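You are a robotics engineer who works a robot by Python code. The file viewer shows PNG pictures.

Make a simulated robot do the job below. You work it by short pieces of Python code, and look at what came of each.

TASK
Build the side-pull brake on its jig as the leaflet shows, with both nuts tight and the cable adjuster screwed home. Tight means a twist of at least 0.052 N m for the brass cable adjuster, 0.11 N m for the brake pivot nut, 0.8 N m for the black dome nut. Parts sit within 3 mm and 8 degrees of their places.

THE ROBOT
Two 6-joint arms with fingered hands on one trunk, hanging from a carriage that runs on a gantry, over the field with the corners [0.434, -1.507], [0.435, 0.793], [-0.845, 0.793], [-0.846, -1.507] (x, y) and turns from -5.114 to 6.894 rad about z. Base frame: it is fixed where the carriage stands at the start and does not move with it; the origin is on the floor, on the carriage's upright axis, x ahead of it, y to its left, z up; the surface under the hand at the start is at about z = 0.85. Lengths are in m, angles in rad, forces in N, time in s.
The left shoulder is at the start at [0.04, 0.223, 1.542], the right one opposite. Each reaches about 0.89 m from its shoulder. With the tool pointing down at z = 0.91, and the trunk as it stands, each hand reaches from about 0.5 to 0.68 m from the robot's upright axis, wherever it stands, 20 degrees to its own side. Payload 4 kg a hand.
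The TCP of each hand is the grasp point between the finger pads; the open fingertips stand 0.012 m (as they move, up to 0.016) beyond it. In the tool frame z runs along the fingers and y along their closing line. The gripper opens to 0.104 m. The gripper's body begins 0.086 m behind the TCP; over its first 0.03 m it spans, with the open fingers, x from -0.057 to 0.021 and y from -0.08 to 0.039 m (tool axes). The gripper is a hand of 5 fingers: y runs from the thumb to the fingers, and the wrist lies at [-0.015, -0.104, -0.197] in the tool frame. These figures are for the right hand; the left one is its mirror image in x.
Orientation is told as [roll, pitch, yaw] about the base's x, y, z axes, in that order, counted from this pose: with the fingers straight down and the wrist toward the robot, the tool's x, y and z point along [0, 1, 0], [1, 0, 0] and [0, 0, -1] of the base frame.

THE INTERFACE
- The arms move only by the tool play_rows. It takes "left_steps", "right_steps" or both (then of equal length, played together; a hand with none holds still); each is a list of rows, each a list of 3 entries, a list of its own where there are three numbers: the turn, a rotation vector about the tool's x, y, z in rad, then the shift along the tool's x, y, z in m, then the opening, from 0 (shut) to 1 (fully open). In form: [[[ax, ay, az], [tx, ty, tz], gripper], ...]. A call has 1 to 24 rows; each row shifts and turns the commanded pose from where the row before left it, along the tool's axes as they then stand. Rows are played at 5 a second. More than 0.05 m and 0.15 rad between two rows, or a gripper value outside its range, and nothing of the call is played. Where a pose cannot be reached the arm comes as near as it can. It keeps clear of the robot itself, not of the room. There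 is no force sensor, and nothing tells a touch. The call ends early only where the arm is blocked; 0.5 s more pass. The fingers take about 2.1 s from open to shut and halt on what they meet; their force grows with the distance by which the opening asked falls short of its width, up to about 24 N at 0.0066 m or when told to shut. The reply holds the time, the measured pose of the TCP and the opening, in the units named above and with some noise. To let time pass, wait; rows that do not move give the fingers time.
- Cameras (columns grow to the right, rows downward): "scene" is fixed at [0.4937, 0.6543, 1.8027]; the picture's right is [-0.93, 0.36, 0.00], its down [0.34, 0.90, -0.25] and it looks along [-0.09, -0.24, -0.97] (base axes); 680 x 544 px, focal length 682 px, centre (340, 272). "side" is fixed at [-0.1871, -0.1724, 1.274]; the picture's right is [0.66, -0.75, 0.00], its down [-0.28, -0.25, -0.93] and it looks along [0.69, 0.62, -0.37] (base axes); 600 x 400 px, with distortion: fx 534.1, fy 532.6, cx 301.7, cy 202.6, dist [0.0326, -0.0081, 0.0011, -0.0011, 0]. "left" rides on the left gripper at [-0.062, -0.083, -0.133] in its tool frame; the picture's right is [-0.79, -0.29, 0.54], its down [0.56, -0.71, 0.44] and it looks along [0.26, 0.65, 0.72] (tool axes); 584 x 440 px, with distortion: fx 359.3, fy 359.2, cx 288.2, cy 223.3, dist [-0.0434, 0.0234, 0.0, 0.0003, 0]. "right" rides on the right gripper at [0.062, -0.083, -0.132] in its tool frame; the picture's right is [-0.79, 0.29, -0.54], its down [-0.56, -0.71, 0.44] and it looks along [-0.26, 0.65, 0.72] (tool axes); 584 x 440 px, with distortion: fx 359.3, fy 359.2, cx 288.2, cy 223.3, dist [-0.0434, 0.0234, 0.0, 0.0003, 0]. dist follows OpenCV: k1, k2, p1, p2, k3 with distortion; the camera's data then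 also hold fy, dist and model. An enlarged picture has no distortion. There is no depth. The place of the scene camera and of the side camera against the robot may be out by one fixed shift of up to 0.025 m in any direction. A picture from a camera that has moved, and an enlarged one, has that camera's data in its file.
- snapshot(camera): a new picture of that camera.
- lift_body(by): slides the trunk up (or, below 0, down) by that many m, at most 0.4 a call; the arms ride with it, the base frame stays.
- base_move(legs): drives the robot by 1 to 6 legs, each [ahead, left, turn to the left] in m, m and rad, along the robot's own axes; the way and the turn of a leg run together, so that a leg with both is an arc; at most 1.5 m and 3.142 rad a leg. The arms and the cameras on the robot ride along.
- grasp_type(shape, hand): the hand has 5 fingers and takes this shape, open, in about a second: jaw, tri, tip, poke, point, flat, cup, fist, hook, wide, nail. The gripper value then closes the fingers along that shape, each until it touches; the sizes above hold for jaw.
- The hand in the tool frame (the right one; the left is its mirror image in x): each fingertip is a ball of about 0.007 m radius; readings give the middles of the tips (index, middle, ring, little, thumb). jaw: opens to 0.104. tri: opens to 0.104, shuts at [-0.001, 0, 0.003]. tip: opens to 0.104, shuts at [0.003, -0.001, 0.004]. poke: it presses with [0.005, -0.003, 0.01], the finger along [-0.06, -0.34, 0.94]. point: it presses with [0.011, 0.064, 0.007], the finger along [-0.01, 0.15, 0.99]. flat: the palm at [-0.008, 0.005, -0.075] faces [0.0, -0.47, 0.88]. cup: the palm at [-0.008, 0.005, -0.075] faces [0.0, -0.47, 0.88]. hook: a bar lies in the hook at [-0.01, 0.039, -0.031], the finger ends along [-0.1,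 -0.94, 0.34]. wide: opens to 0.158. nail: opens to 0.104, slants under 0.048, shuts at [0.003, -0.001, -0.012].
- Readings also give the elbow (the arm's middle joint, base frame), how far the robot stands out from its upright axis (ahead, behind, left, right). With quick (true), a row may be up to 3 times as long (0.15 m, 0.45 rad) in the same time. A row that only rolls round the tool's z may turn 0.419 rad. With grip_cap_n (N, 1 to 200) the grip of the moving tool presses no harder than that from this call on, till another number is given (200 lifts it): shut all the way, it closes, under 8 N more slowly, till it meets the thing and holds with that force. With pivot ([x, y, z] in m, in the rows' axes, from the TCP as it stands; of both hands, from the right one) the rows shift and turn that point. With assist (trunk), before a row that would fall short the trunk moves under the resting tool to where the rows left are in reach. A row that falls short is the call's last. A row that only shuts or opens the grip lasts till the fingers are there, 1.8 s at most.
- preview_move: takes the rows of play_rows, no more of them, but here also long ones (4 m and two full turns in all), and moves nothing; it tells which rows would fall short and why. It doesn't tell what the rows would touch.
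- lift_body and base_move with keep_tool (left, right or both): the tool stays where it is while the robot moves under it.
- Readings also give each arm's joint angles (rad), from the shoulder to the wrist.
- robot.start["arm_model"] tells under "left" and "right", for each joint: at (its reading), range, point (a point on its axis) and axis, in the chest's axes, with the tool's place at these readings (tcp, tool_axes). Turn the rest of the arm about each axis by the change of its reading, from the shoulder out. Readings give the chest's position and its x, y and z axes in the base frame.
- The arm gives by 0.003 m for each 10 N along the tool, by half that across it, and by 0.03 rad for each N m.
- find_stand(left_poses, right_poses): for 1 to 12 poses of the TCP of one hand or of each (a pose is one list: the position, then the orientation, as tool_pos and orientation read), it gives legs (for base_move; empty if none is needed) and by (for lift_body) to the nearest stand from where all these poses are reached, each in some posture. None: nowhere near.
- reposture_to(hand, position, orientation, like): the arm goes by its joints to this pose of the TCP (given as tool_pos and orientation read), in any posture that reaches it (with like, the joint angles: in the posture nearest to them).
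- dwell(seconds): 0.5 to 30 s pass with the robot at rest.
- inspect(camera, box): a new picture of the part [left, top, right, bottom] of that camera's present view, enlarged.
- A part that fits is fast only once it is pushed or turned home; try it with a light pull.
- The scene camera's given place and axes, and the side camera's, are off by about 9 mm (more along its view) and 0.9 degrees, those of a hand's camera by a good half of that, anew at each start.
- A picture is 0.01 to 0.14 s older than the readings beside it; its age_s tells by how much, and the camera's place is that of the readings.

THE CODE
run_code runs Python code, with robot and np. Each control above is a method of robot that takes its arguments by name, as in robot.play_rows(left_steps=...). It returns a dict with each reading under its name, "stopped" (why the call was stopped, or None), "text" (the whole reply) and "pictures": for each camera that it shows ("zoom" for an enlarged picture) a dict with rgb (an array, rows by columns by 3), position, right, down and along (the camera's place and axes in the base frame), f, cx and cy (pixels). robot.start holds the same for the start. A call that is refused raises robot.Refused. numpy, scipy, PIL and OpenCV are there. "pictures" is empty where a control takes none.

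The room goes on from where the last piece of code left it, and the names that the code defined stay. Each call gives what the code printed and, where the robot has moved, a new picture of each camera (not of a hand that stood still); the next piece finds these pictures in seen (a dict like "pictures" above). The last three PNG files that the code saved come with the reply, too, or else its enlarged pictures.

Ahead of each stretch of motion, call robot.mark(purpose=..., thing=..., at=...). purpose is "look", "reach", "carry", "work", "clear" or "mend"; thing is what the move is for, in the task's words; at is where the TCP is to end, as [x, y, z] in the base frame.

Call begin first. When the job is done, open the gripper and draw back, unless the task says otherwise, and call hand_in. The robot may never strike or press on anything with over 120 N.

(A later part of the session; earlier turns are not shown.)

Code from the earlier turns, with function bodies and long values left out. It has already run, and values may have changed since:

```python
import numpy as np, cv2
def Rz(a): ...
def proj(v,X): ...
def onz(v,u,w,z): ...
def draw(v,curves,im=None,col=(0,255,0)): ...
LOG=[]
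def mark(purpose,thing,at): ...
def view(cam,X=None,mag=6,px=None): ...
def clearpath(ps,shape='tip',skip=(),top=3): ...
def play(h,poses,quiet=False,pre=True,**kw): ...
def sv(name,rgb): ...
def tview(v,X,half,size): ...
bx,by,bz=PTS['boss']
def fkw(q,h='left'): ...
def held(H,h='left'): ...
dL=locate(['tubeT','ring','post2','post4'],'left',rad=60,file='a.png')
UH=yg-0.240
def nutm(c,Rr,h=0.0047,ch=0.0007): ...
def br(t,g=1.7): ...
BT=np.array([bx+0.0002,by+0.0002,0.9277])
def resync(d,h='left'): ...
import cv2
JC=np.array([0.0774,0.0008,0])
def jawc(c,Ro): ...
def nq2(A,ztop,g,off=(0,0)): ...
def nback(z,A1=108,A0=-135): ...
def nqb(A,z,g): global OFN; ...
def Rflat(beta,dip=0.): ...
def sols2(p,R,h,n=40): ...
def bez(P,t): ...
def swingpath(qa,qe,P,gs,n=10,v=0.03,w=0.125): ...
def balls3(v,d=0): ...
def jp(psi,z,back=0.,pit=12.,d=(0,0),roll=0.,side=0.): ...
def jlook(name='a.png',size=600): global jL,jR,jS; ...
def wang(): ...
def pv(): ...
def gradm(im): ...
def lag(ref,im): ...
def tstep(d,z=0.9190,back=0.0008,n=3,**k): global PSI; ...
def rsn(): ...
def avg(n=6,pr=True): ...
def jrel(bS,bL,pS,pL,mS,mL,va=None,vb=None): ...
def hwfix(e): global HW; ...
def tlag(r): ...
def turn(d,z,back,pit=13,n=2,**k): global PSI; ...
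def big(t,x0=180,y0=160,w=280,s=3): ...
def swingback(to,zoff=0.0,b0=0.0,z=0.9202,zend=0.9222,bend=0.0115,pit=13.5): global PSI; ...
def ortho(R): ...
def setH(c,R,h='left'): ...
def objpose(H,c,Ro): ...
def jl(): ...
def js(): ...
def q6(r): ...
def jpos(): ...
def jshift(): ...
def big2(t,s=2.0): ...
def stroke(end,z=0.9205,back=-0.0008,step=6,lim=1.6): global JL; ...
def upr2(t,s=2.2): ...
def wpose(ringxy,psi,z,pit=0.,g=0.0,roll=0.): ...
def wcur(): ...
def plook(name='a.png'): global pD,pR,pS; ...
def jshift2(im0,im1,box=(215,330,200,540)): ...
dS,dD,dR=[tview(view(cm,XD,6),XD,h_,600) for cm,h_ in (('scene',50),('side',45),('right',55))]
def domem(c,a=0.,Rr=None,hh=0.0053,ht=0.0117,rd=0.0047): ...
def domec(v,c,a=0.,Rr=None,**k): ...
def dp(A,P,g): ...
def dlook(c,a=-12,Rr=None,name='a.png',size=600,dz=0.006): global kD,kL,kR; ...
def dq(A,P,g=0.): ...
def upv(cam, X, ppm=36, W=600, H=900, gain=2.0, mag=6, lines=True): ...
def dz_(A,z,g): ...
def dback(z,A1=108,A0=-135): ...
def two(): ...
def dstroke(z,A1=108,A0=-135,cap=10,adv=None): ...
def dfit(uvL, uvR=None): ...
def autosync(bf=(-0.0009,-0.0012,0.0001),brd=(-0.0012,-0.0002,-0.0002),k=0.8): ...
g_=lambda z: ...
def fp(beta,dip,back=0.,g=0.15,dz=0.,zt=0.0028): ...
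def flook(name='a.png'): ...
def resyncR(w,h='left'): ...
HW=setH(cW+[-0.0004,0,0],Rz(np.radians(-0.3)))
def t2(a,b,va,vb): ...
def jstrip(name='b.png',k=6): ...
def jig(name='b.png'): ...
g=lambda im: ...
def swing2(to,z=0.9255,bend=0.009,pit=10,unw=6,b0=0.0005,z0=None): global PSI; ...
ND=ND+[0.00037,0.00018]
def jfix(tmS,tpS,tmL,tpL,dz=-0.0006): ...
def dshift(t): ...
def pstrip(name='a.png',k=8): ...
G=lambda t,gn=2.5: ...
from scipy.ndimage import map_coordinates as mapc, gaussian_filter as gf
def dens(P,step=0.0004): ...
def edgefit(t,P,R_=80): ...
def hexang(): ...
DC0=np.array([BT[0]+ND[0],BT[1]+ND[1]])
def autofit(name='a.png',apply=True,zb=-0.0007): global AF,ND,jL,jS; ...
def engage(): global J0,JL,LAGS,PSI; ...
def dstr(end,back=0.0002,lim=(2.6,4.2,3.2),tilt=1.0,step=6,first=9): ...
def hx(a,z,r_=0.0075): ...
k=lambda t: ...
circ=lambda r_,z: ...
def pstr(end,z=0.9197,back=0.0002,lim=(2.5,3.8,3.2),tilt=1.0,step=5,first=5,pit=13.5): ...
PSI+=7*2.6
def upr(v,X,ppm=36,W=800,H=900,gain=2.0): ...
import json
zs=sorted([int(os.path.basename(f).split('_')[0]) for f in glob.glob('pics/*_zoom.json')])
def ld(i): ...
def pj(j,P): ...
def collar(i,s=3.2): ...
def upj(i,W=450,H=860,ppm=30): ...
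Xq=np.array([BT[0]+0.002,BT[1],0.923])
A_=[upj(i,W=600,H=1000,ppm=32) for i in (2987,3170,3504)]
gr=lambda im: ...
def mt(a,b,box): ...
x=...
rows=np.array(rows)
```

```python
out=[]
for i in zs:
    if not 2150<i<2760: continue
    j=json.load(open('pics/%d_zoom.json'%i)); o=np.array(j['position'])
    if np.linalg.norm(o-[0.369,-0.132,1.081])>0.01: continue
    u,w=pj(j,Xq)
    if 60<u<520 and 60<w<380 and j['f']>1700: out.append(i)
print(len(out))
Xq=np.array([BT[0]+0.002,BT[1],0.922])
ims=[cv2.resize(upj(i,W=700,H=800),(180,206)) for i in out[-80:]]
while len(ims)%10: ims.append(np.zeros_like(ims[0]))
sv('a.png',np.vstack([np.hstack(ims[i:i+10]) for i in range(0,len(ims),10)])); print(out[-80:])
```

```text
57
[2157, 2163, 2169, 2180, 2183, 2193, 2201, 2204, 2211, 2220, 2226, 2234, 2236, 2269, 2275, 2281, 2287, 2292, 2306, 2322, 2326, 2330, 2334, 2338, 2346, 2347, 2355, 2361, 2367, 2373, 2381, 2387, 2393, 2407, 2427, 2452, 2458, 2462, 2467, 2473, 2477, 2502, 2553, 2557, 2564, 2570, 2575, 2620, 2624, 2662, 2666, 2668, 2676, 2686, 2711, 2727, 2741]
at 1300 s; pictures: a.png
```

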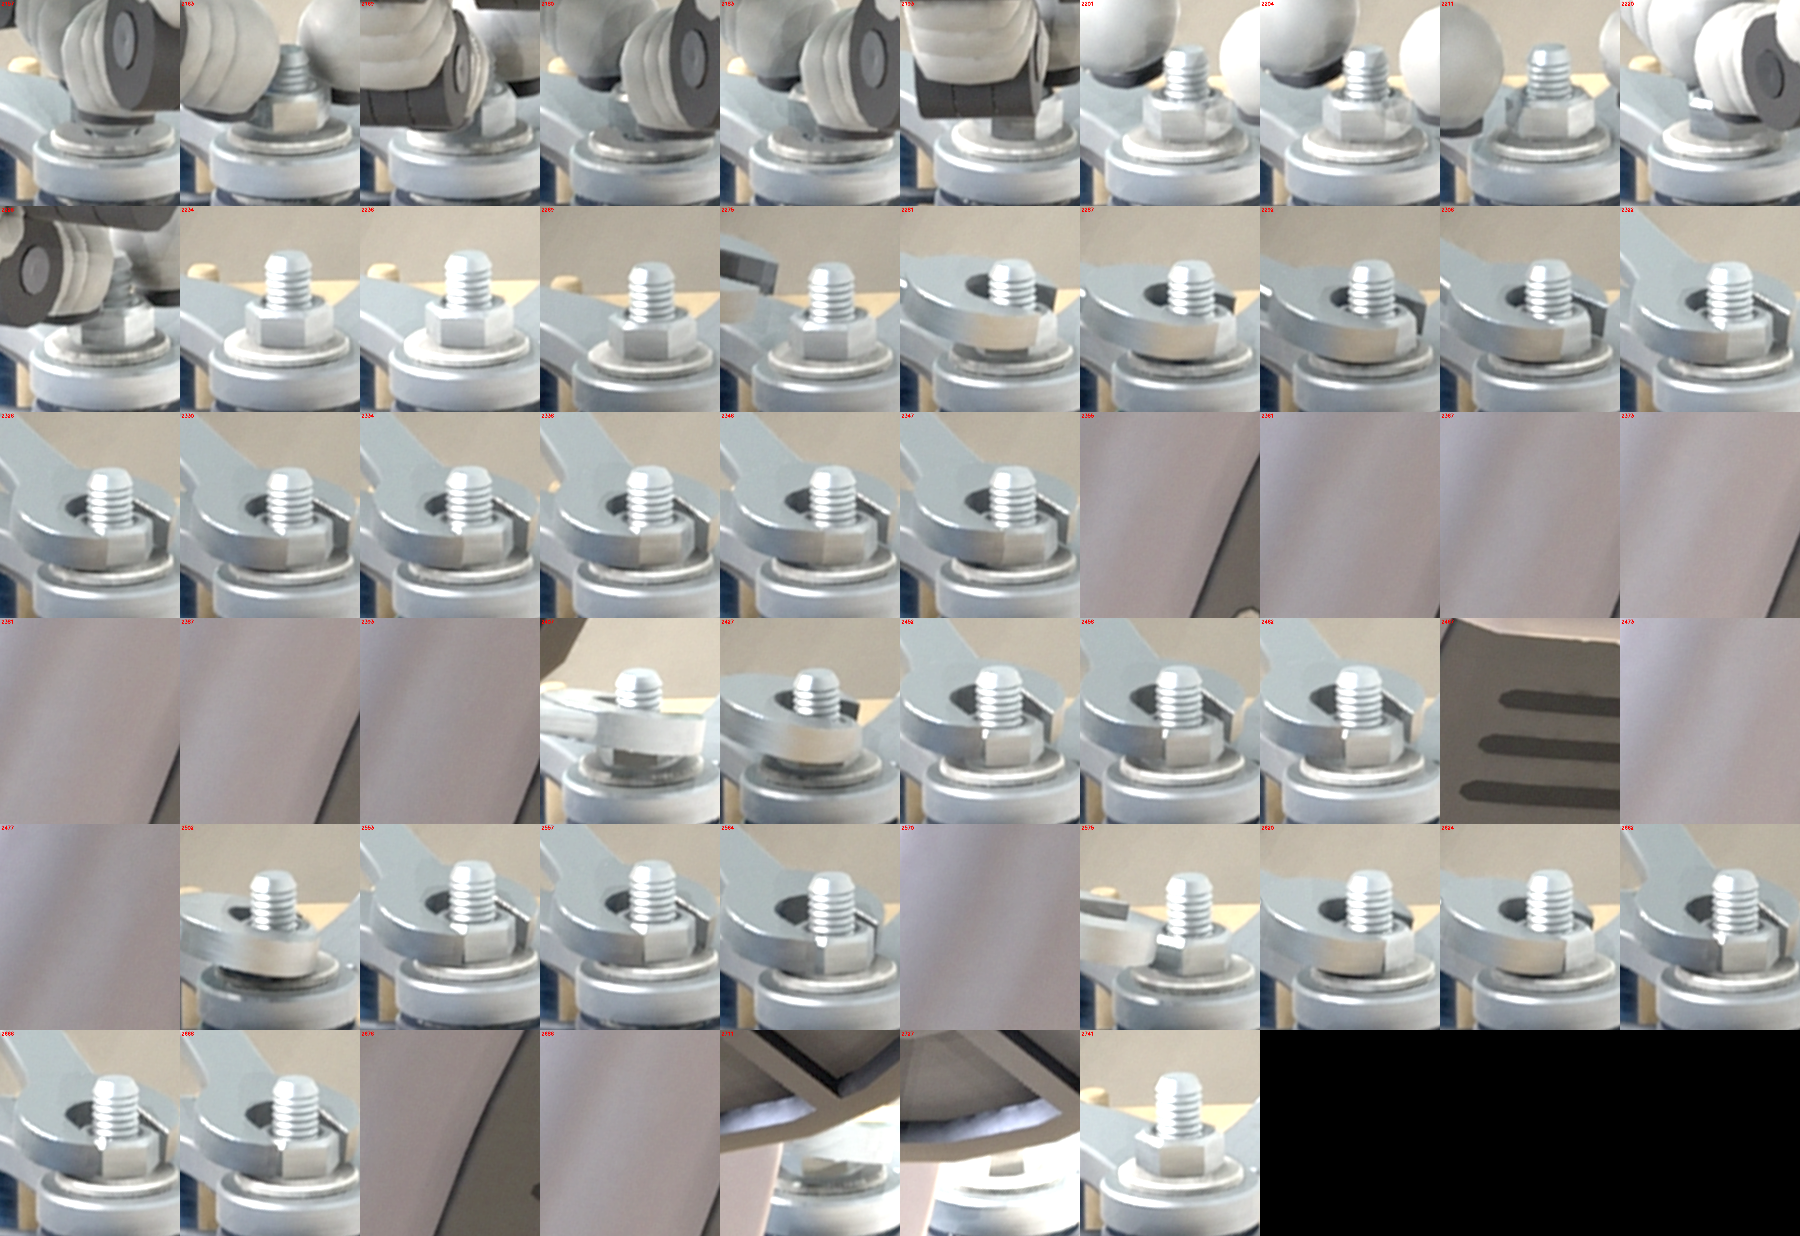

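```python
Xq=np.array([BT[0]+0.001,BT[1],0.921])
ids=(2269,2452,2741,3504); A_=[upj(i,W=800,H=1100,ppm=44) for i in ids]
B_=[]
for b in A_:
    h=mt(A_[0],b,(60,830,700,1000)); d=mt(A_[0],b,(330,170,560,330)); print(h,d)
    B_.append(cv2.warpAffine(b,np.float32([[1,0,-h[0]],[0,1,-h[1]]]),(800,1100))[:,170:645])
im=np.hstack(B_)
for y in range(0,1100,44): 
    for x in range(0,im.shape[1],475): cv2.line(im,(x,y),(x+15,y),(255,0,0),1)
sv('a.png',im)
```

```text
(0, 0, 1.0) (0, 0, 1.0)
(-57, -24, 0.85) (-67, -51, 0.95)
(-60, -44, 0.87) (-69, -87, 0.94)
(-13, -23, 0.9) (154, 205, 0.74)
at 1300 s; pictures: a.png
```

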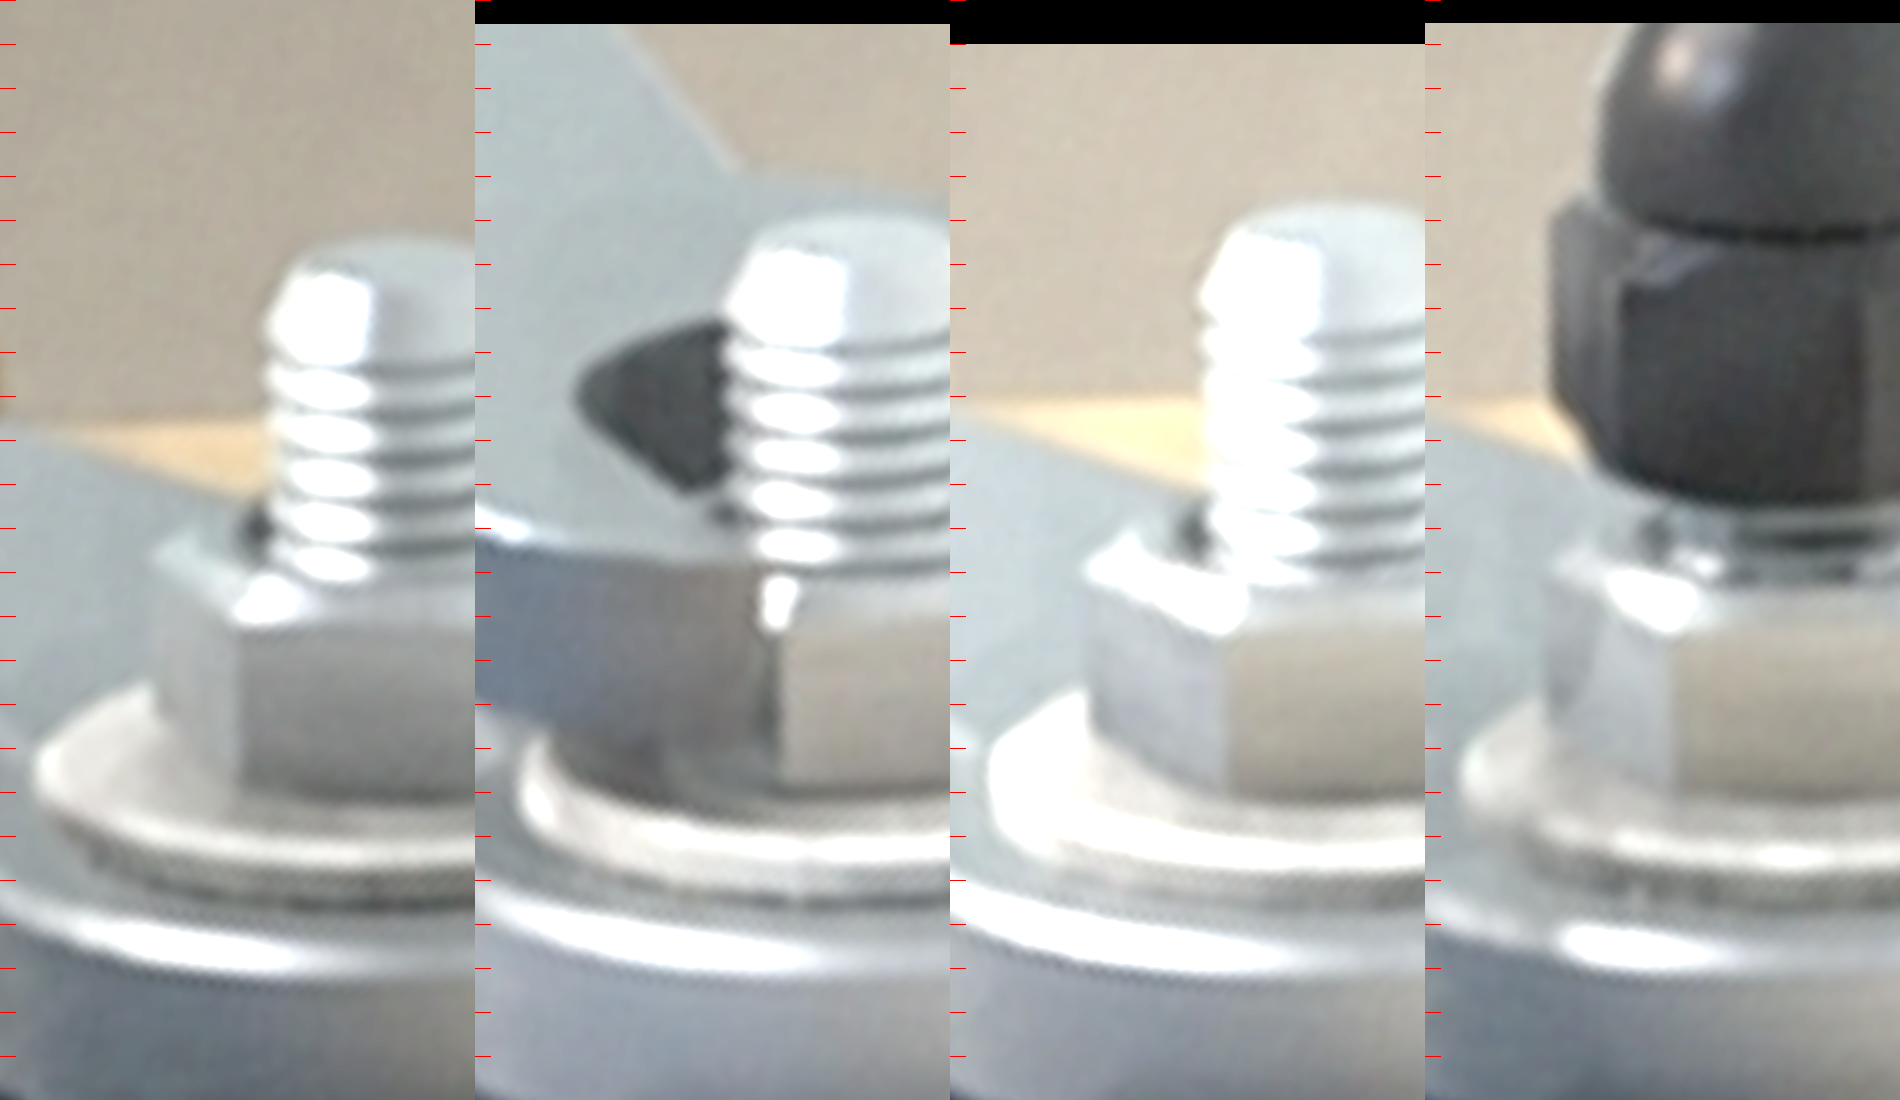

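```python
Xq=np.array([BT[0]+0.001,BT[1],0.923])
ids=(2987,3162,3182,3282,3372,3504); A_=[upj(i,W=900,H=1250,ppm=44) for i in ids]
B_=[]
for b in A_:
    h=mt(A_[0],b,(150,1010,750,1180)); print(h)
    B_.append(cv2.warpAffine(b,np.float32([[1,0,-h[0]],[0,1,-h[1]]]),(900,1250))[:,380:690])
im=np.hstack(B_).copy()
for y in (155,465,880,1045): 
    for x in range(0,im.shape[1],31): cv2.line(im,(x,y),(x+8,y),(255,0,0),1)
sv('a.png',im)
```

```text
(0, 0, 1.0)
(-72, -12, 0.92)
(-32, -14, 0.86)
(59, -28, 0.96)
(77, -31, 0.94)
(-38, -18, 0.93)
at 1300 s; pictures: a.png
```

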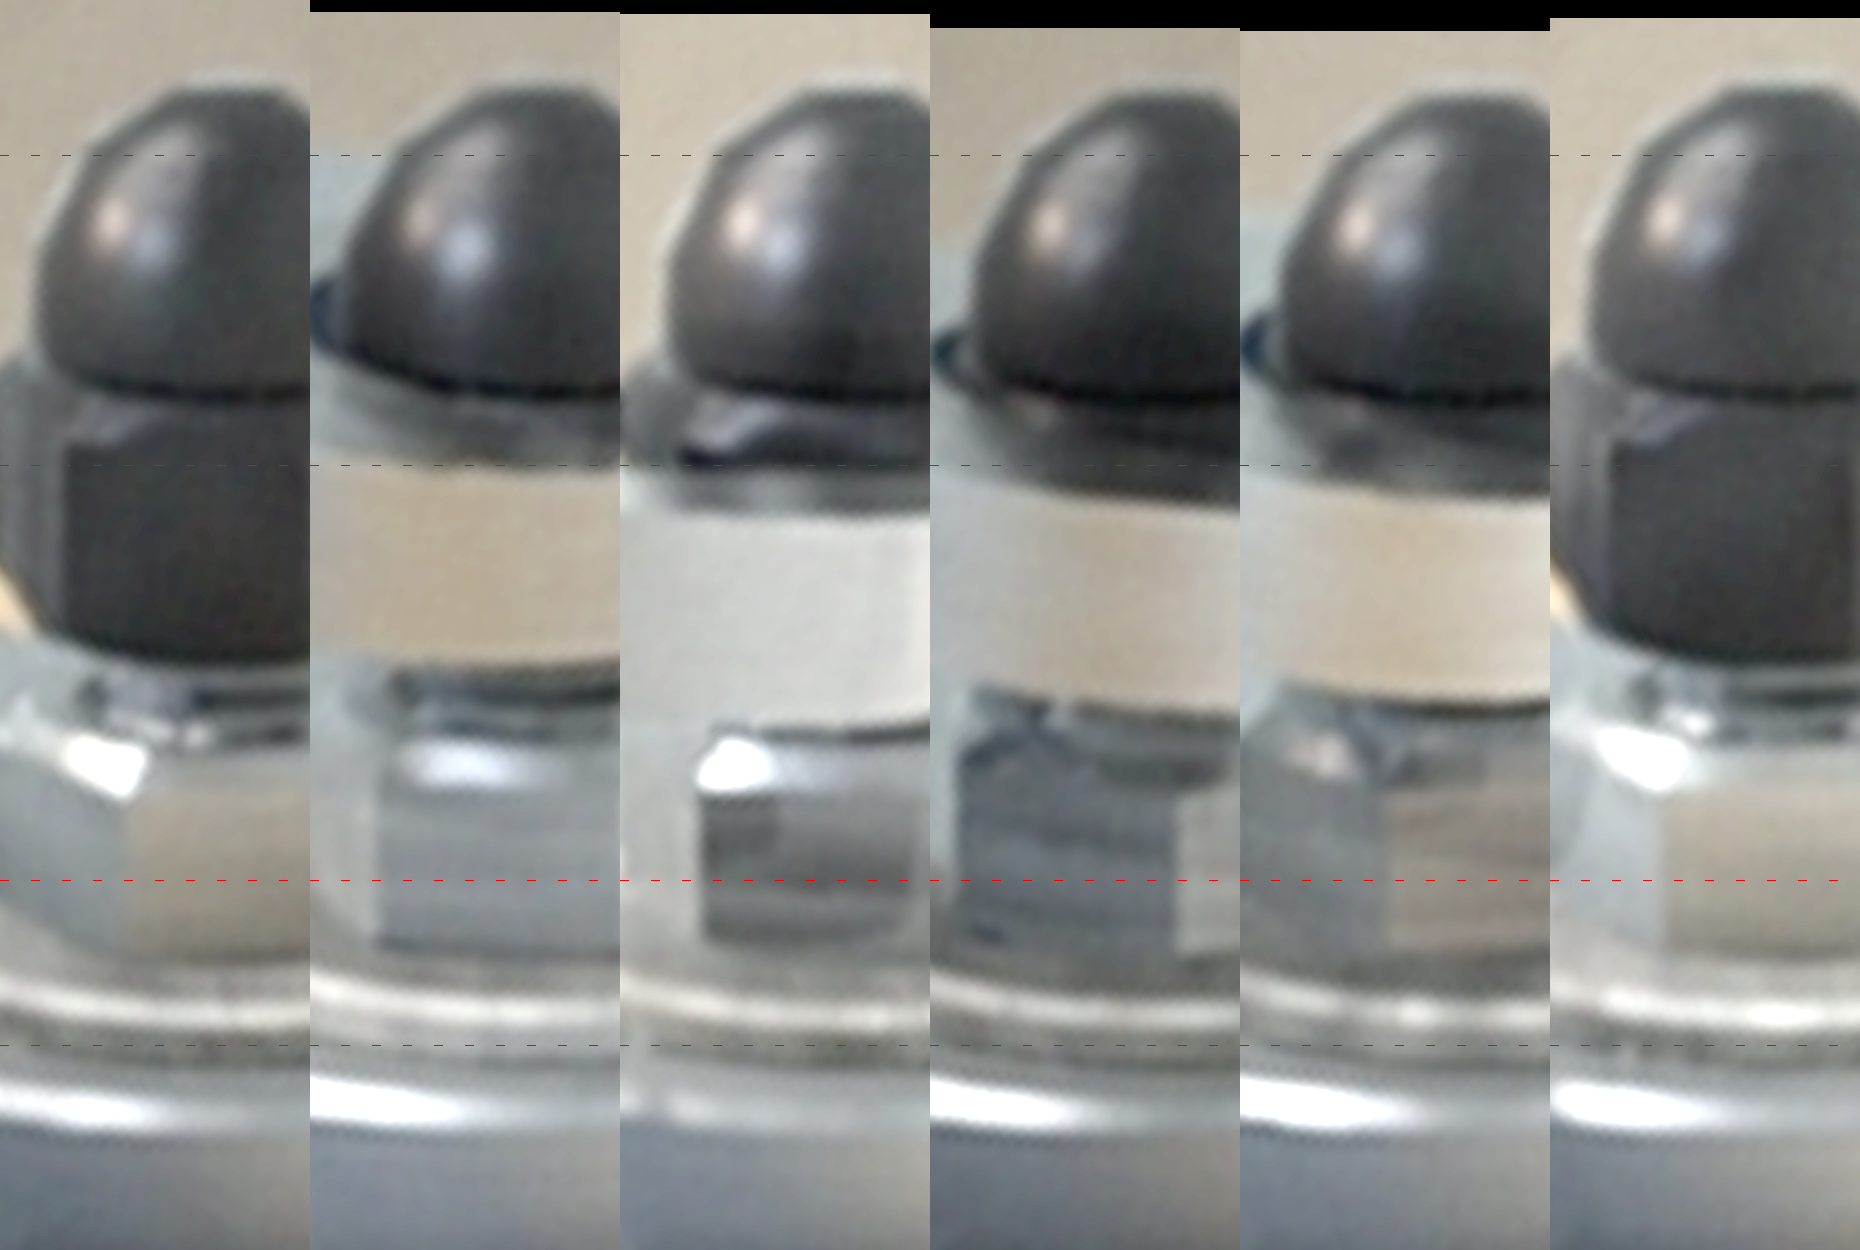

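```python
a0=PSI; tt=np.linspace(0,1,11)[1:]; tt=tt*tt*(3-2*tt)*0.5+0.5*tt
k=lambda t:max(0,(t-0.6)/0.4)
ps=[jp(a0+(45-a0)*t,0.9217,back=0.0155+(0.0118-0.0155)*k(t),pit=13.5) for t in tt]; ps+=[ps[-1]]
print(clearpath(ps,'tri',skip=('wrench','ring','dome','bolt')))
mark('work','brake pivot nut (tighten with the wrench)',ps[-1][0])
r=play('left',ps); PSI=45.
NUT={'z':0.9262,'a':0}
def autofit(name='a.png',apply=False,zc=0.9185,az=None):
    global jS,jL,ND,dS,dL,AF
    a,C=hexang(); ND=C[:2]-BT[:2]
    c,Ro=held(HW); X=(c+Ro@[UH,0,0]+np.array([C[0],C[1],zc+0.002]))/2
    jS,jL=[tview(view(cm,X,6),X,h_,600) for cm,h_ in (('scene',95),('left',150))]
    P=dens(jawc(c,Ro)[0]); dS,sS=edgefit(jS,P,60); dL,sL=edgefit(jL,P,100)
    print('dome hex',round(a,1),'ND',(ND*1e3).round(2),'dS',dS,round(sS,1),'dL',dL,round(sL,1))
    cur=jawc(c,Ro)[:1]+nutm(np.array([C[0],C[1],zc]),Rz(np.radians(a if az is None else az)),ch=0.00055)[:1]
    AF=np.vstack([np.hstack([draw(br(t,1.4),k_) for t in (jS,jL)]) for k_ in ([],cur)]); sv(name,AF); return a
def relfix(K,uK):
    shL=np.array(uK)-np.array(proj(jL,K)); c,Ro=held(HW); J=c+Ro@[0.079,0.001,0.00225]
    uS=np.array(proj(jS,J))+dS; uL=np.array(proj(jL,J))+dL-shL
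    z=t2(uS,uL,jS,jL)[2]; e=np.array(onz(jS,*uS,z))-J; print('shL',shL.round(),'e',(e*1e3).round(1)); return e
autofit(az=0)
```

```text
[(15.6, 'middle', 'hD', 4), (23.6, 'middle', 'dk7', 4), (25.8, 'middle', 'hL', 0)]
left645 t 1302.8 cmd [0.3179 0.378  0.9458] rpy [ -42.9   70.6 -106.8] w 0.0 | read-cmd [-0.3  2.  -1.4] fk-cmd [ 0.4  0.1 -0.7] rot [ 8.  5. -0.] 
dome hex 49.0 ND [ 0.09 -0.15] dS [ 5. 43.] 8.5 dL [-4. 41.] 6.3
at 1303 s; pictures: scene, left, side, a.png
```

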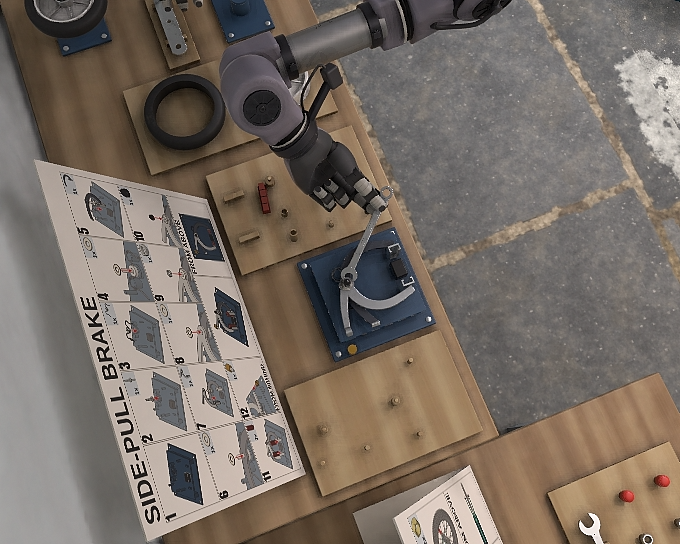

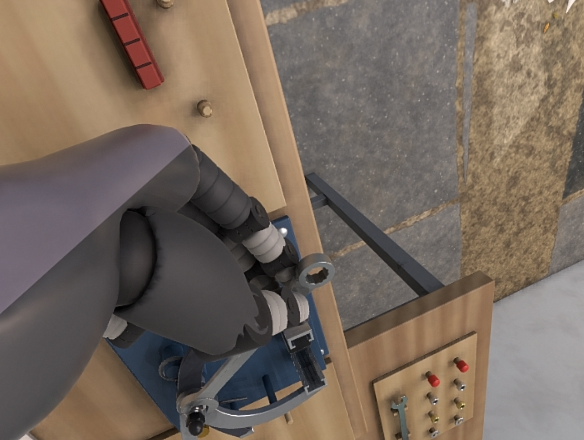

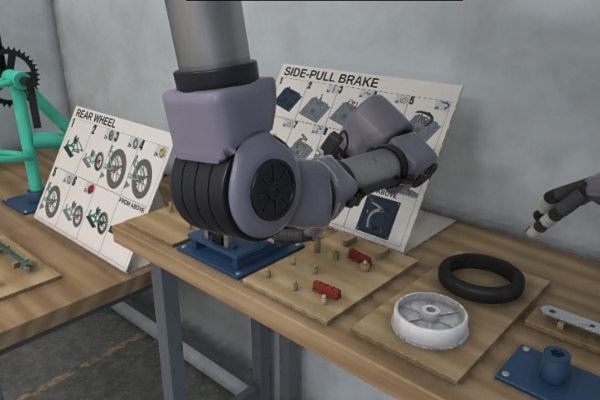

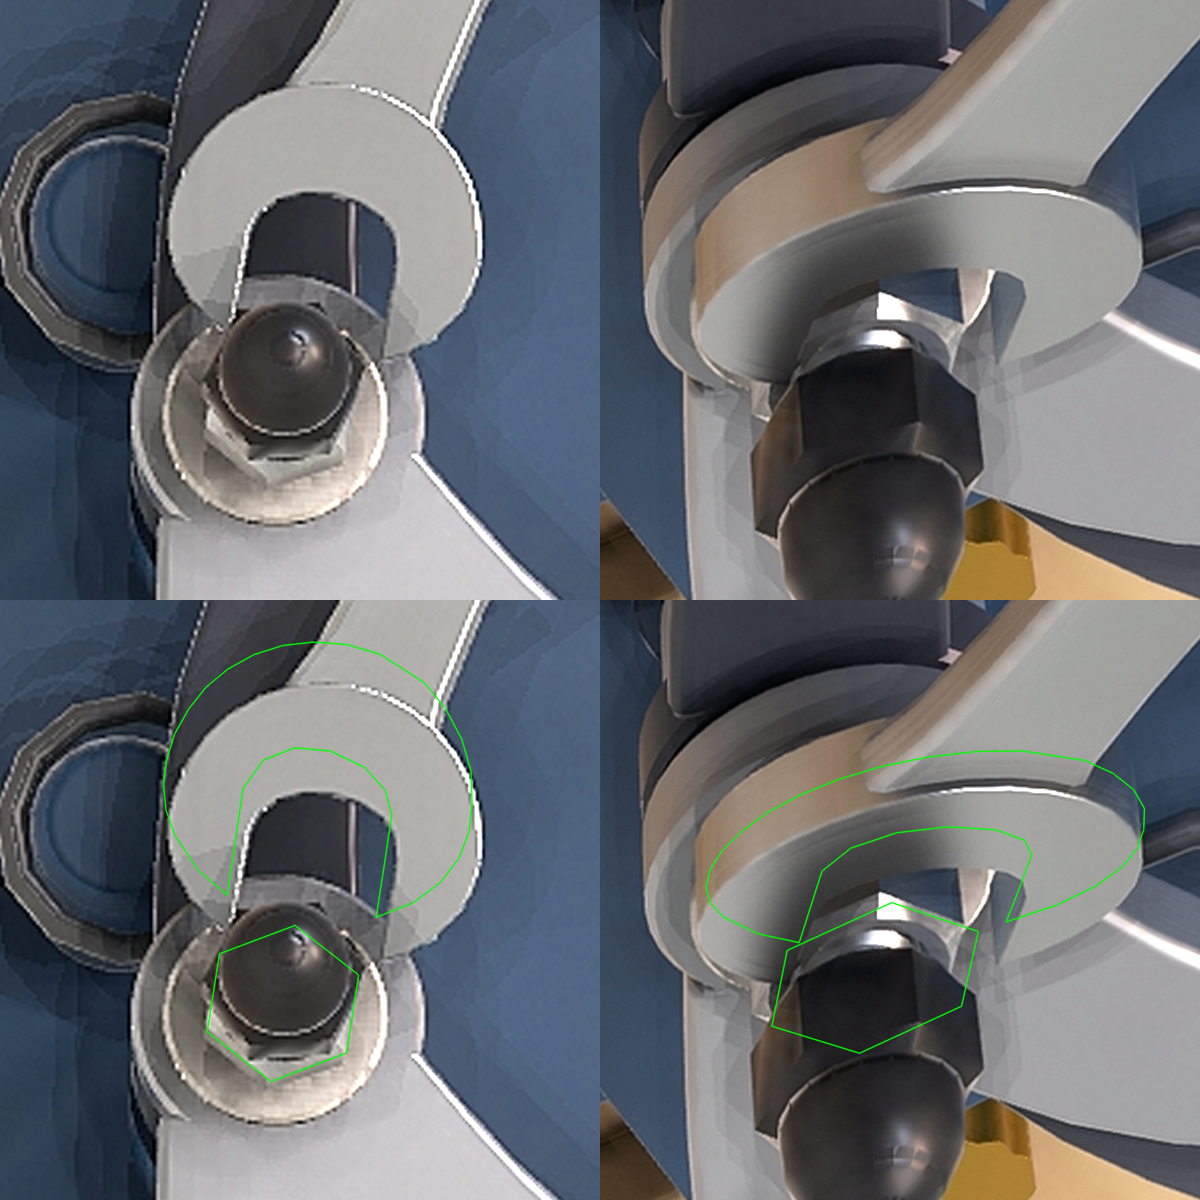

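```python
def Kp(a,zc=0.9185): return np.r_[BT[:2]+ND,zc+0.0018]+0.00577*np.array([np.cos(np.radians(a)),np.sin(np.radians(a)),0])
e=relfix(Kp(241),(278,292)); d=np.array([0,0.0018,-0.001]); resync(d); hwfix(e-d)
c,Ro=held(HW); print(c+Ro@JC)
ps=[jp(45.5,z,back=b,pit=13.5) for b,z in ((0.0085,0.9208),(0.0075,0.9205),(0.006,0.9202),(0.004,0.9199),(0.002,0.9197),(0.0002,0.9197),(0.0002,0.9197))]
r=play('left',ps,True); PSI=45.5; LAGS=[(PSI,tlag(r))]; J0=jl()['rgb']; JL=[(jl(),js())]; print(LAGS,dshift(JL[-1][1]))
NUT={'z':0.9185,'a':0}
if LAGS[0][1][2]>-2: ok=pstr(20,first=8,lim=(1.5,2.8,2.0))
jlook('a.png'); pstrip('b.png',8)
```

```text
shL [-11. -10.] e [0.9 3.2 0.6]
[0.3898 0.4556 0.9223]
[(45.5, array([-0.3,  1.3,  0.3, -1.1]))] [-0.16  0.2   0.91]
psi 37.5 lag fk,read | in, z [-0.8  1.   0.5 -1.3]
    (0.2, 0.27, 0.93) dome [-0.06  0.21  0.91]
psi 32.5 lag fk,read | in, z [ 0.2  1.4  0.7 -0.9]
    (0.51, 0.27, 0.86) dome [-0.09  0.26  0.92]
psi 27.5 lag fk,read | in, z [ 0.4  1.1  1.2 -0.8]
    (0.74, 0.98, 0.78) dome [-0.16  0.33  0.92]
psi 22.5 lag fk,read | in, z [-0.1  0.7  0.4 -1.2]
    (0.7, 0.78, 0.8) dome [-0.14  0.37  0.91]
psi 20.0 lag fk,read | in, z [-0.3  0.7  0.3 -1.4]
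    (1.05, 0.94, 0.76) dome [-0.22  0.41  0.91]
at 1309 s; pictures: scene, left, side, a.png, b.png
```

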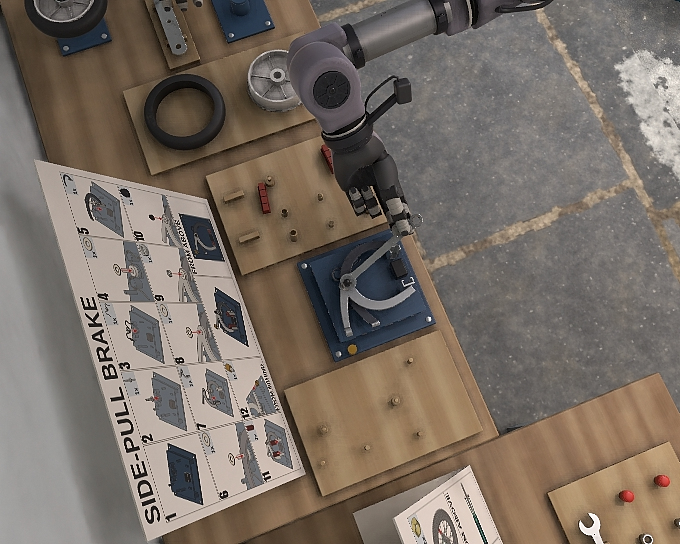

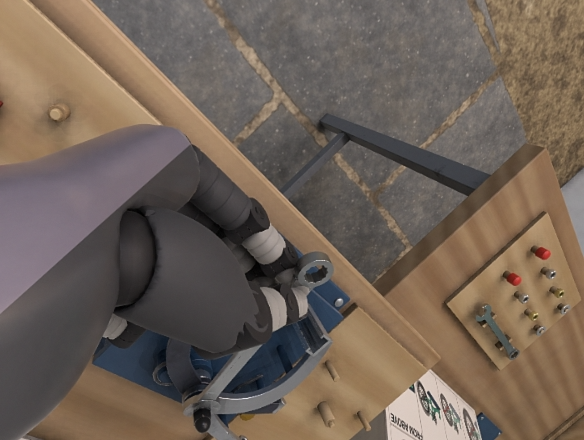

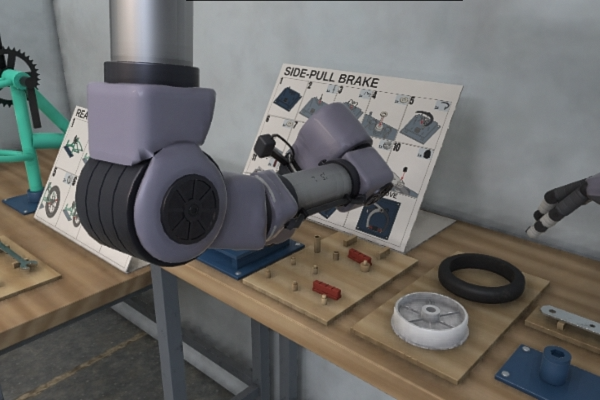

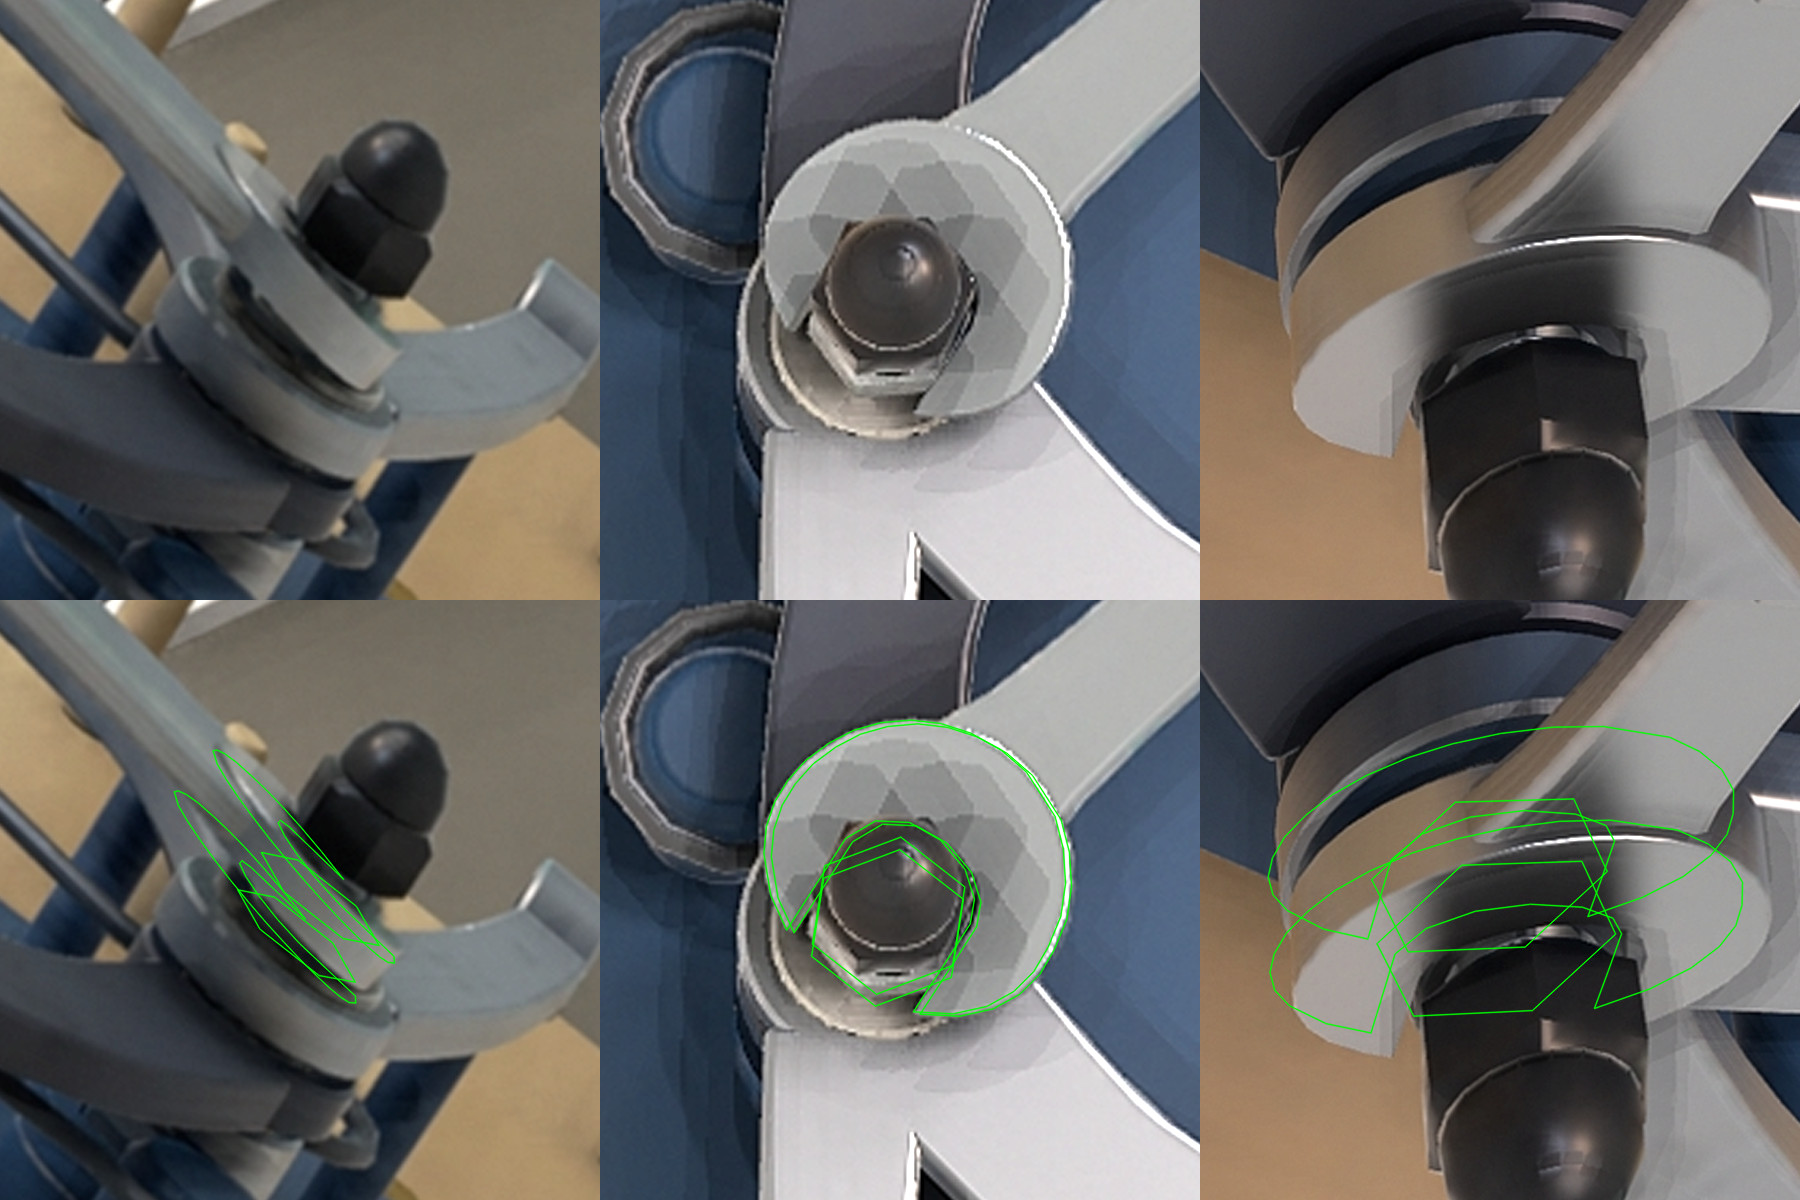

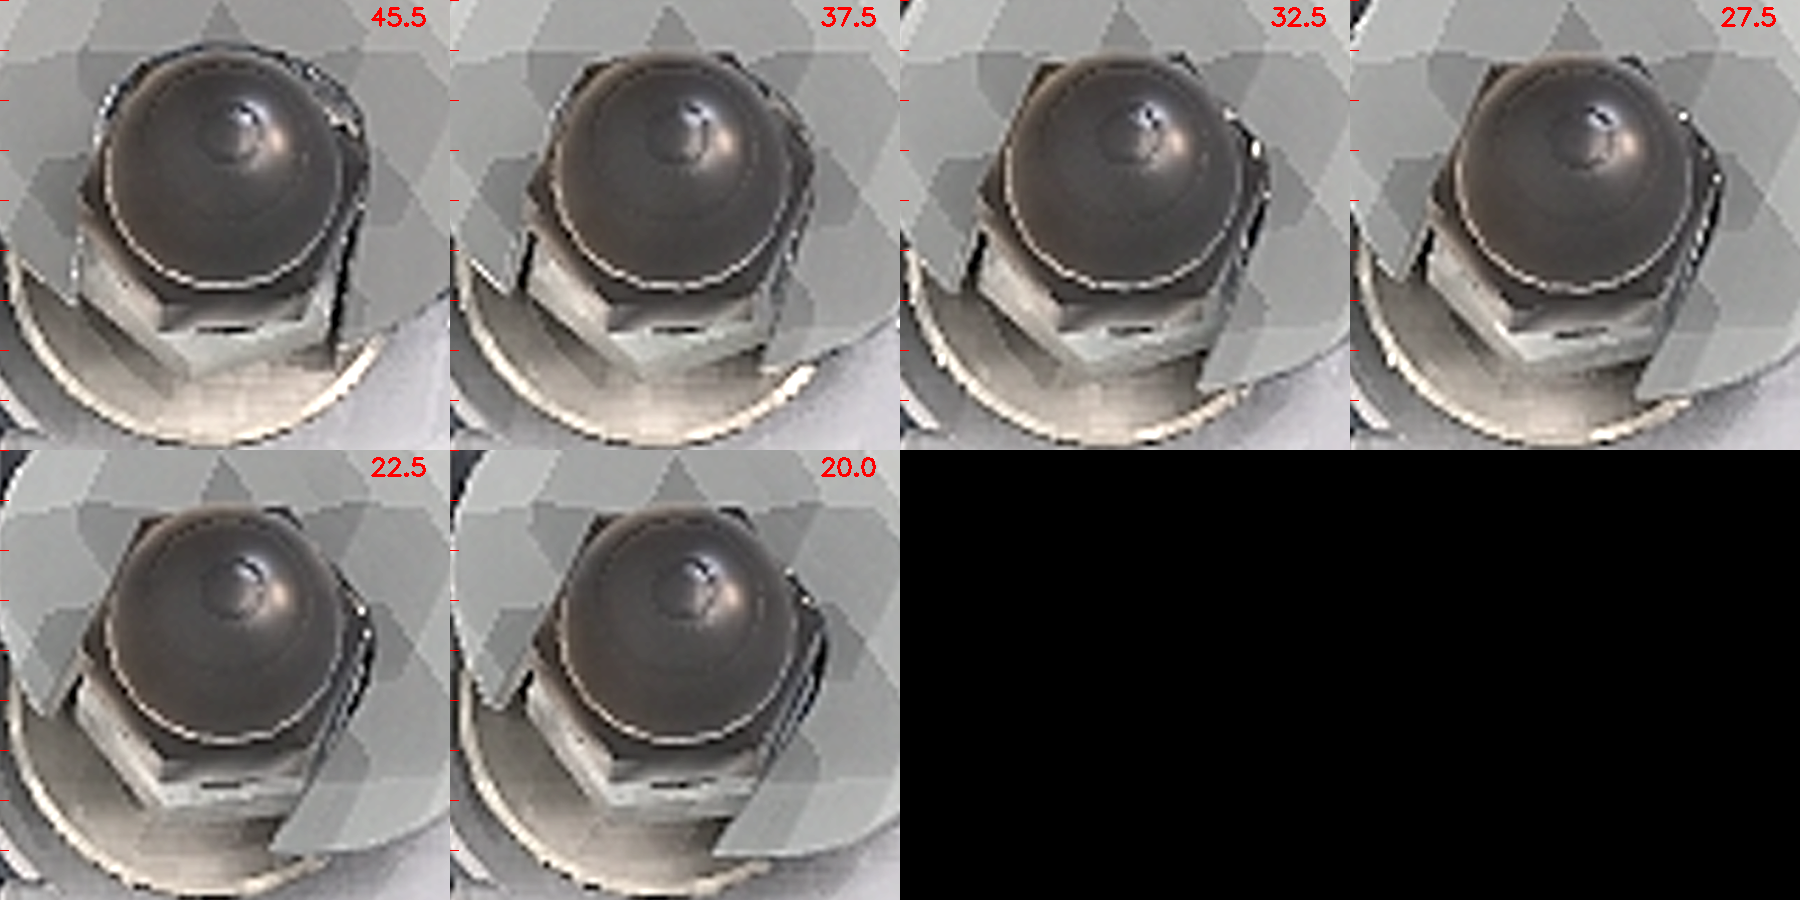

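```python
def dang():
    t=JL[-1][1]; im=gf(cv2.cvtColor(t['rgb'],cv2.COLOR_RGB2GRAY).astype(np.float32),2); m=dshift(t)
    C=np.array([DC0[0]+m[0]*1e-3,DC0[1]+m[1]*1e-3,0.9281]); an=np.arange(0,360,1.); pr=np.zeros(360)
    for r_ in (0.0051,0.0053,0.0055):
        U=np.array([proj(t,C+r_*np.array([np.cos(np.radians(a)),np.sin(np.radians(a)),0])) for a in an]); pr+=np.minimum(mapc(im,[U[:,1],U[:,0]],order=1),110)
    w=np.array([np.cos(np.radians(a-69))<0.35 for a in an])*1.; z=np.sum(-(pr-np.sum(pr*w)/w.sum())*w*np.exp(6j*np.radians(an))); return round(np.degrees(np.angle(z))/6%60,1)
def pstr(end,z=0.9197,back=0.0004,lim=(2.0,3.4,2.6),tilt=1.0,step=5,first=5,pit=13.5,da=4):
    k=0; a0=dang(); print('dome angle',a0)
    while PSI-end>0.5:
        d=min(first if k==0 else step,PSI-end); k+=1
        L=turn(d,z,back,pit=pit); s=jshift(); JL.append((jl(),js())); m=dshift(JL[-1][1]); a=dang(); print('   ',s,'dome',m,a)
        if L[0]>lim[0] or L[1]>lim[1] or s[0]>lim[2] or np.hypot(*m[:2])>tilt or (a0-a+30)%60-30>da: print('stop'); return False
    return True
ok=pstr(-45)
jlook('a.png'); pstrip('b.png',12)
```

```text
dome angle 45.2
psi 15.0 lag fk,read | in, z [ 0.6  1.4  0.4 -0.9]
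    (1.64, 1.05, 0.7) dome [-0.35  0.45  0.9 ] 43.4
psi 10.0 lag fk,read | in, z [ 0.   0.8  0.4 -0.6]
    (1.76, 1.8, 0.59) dome [-1.2   0.69  0.91] 39.5
stop
at 1310 s; pictures: scene, left, side, a.png, b.png
```

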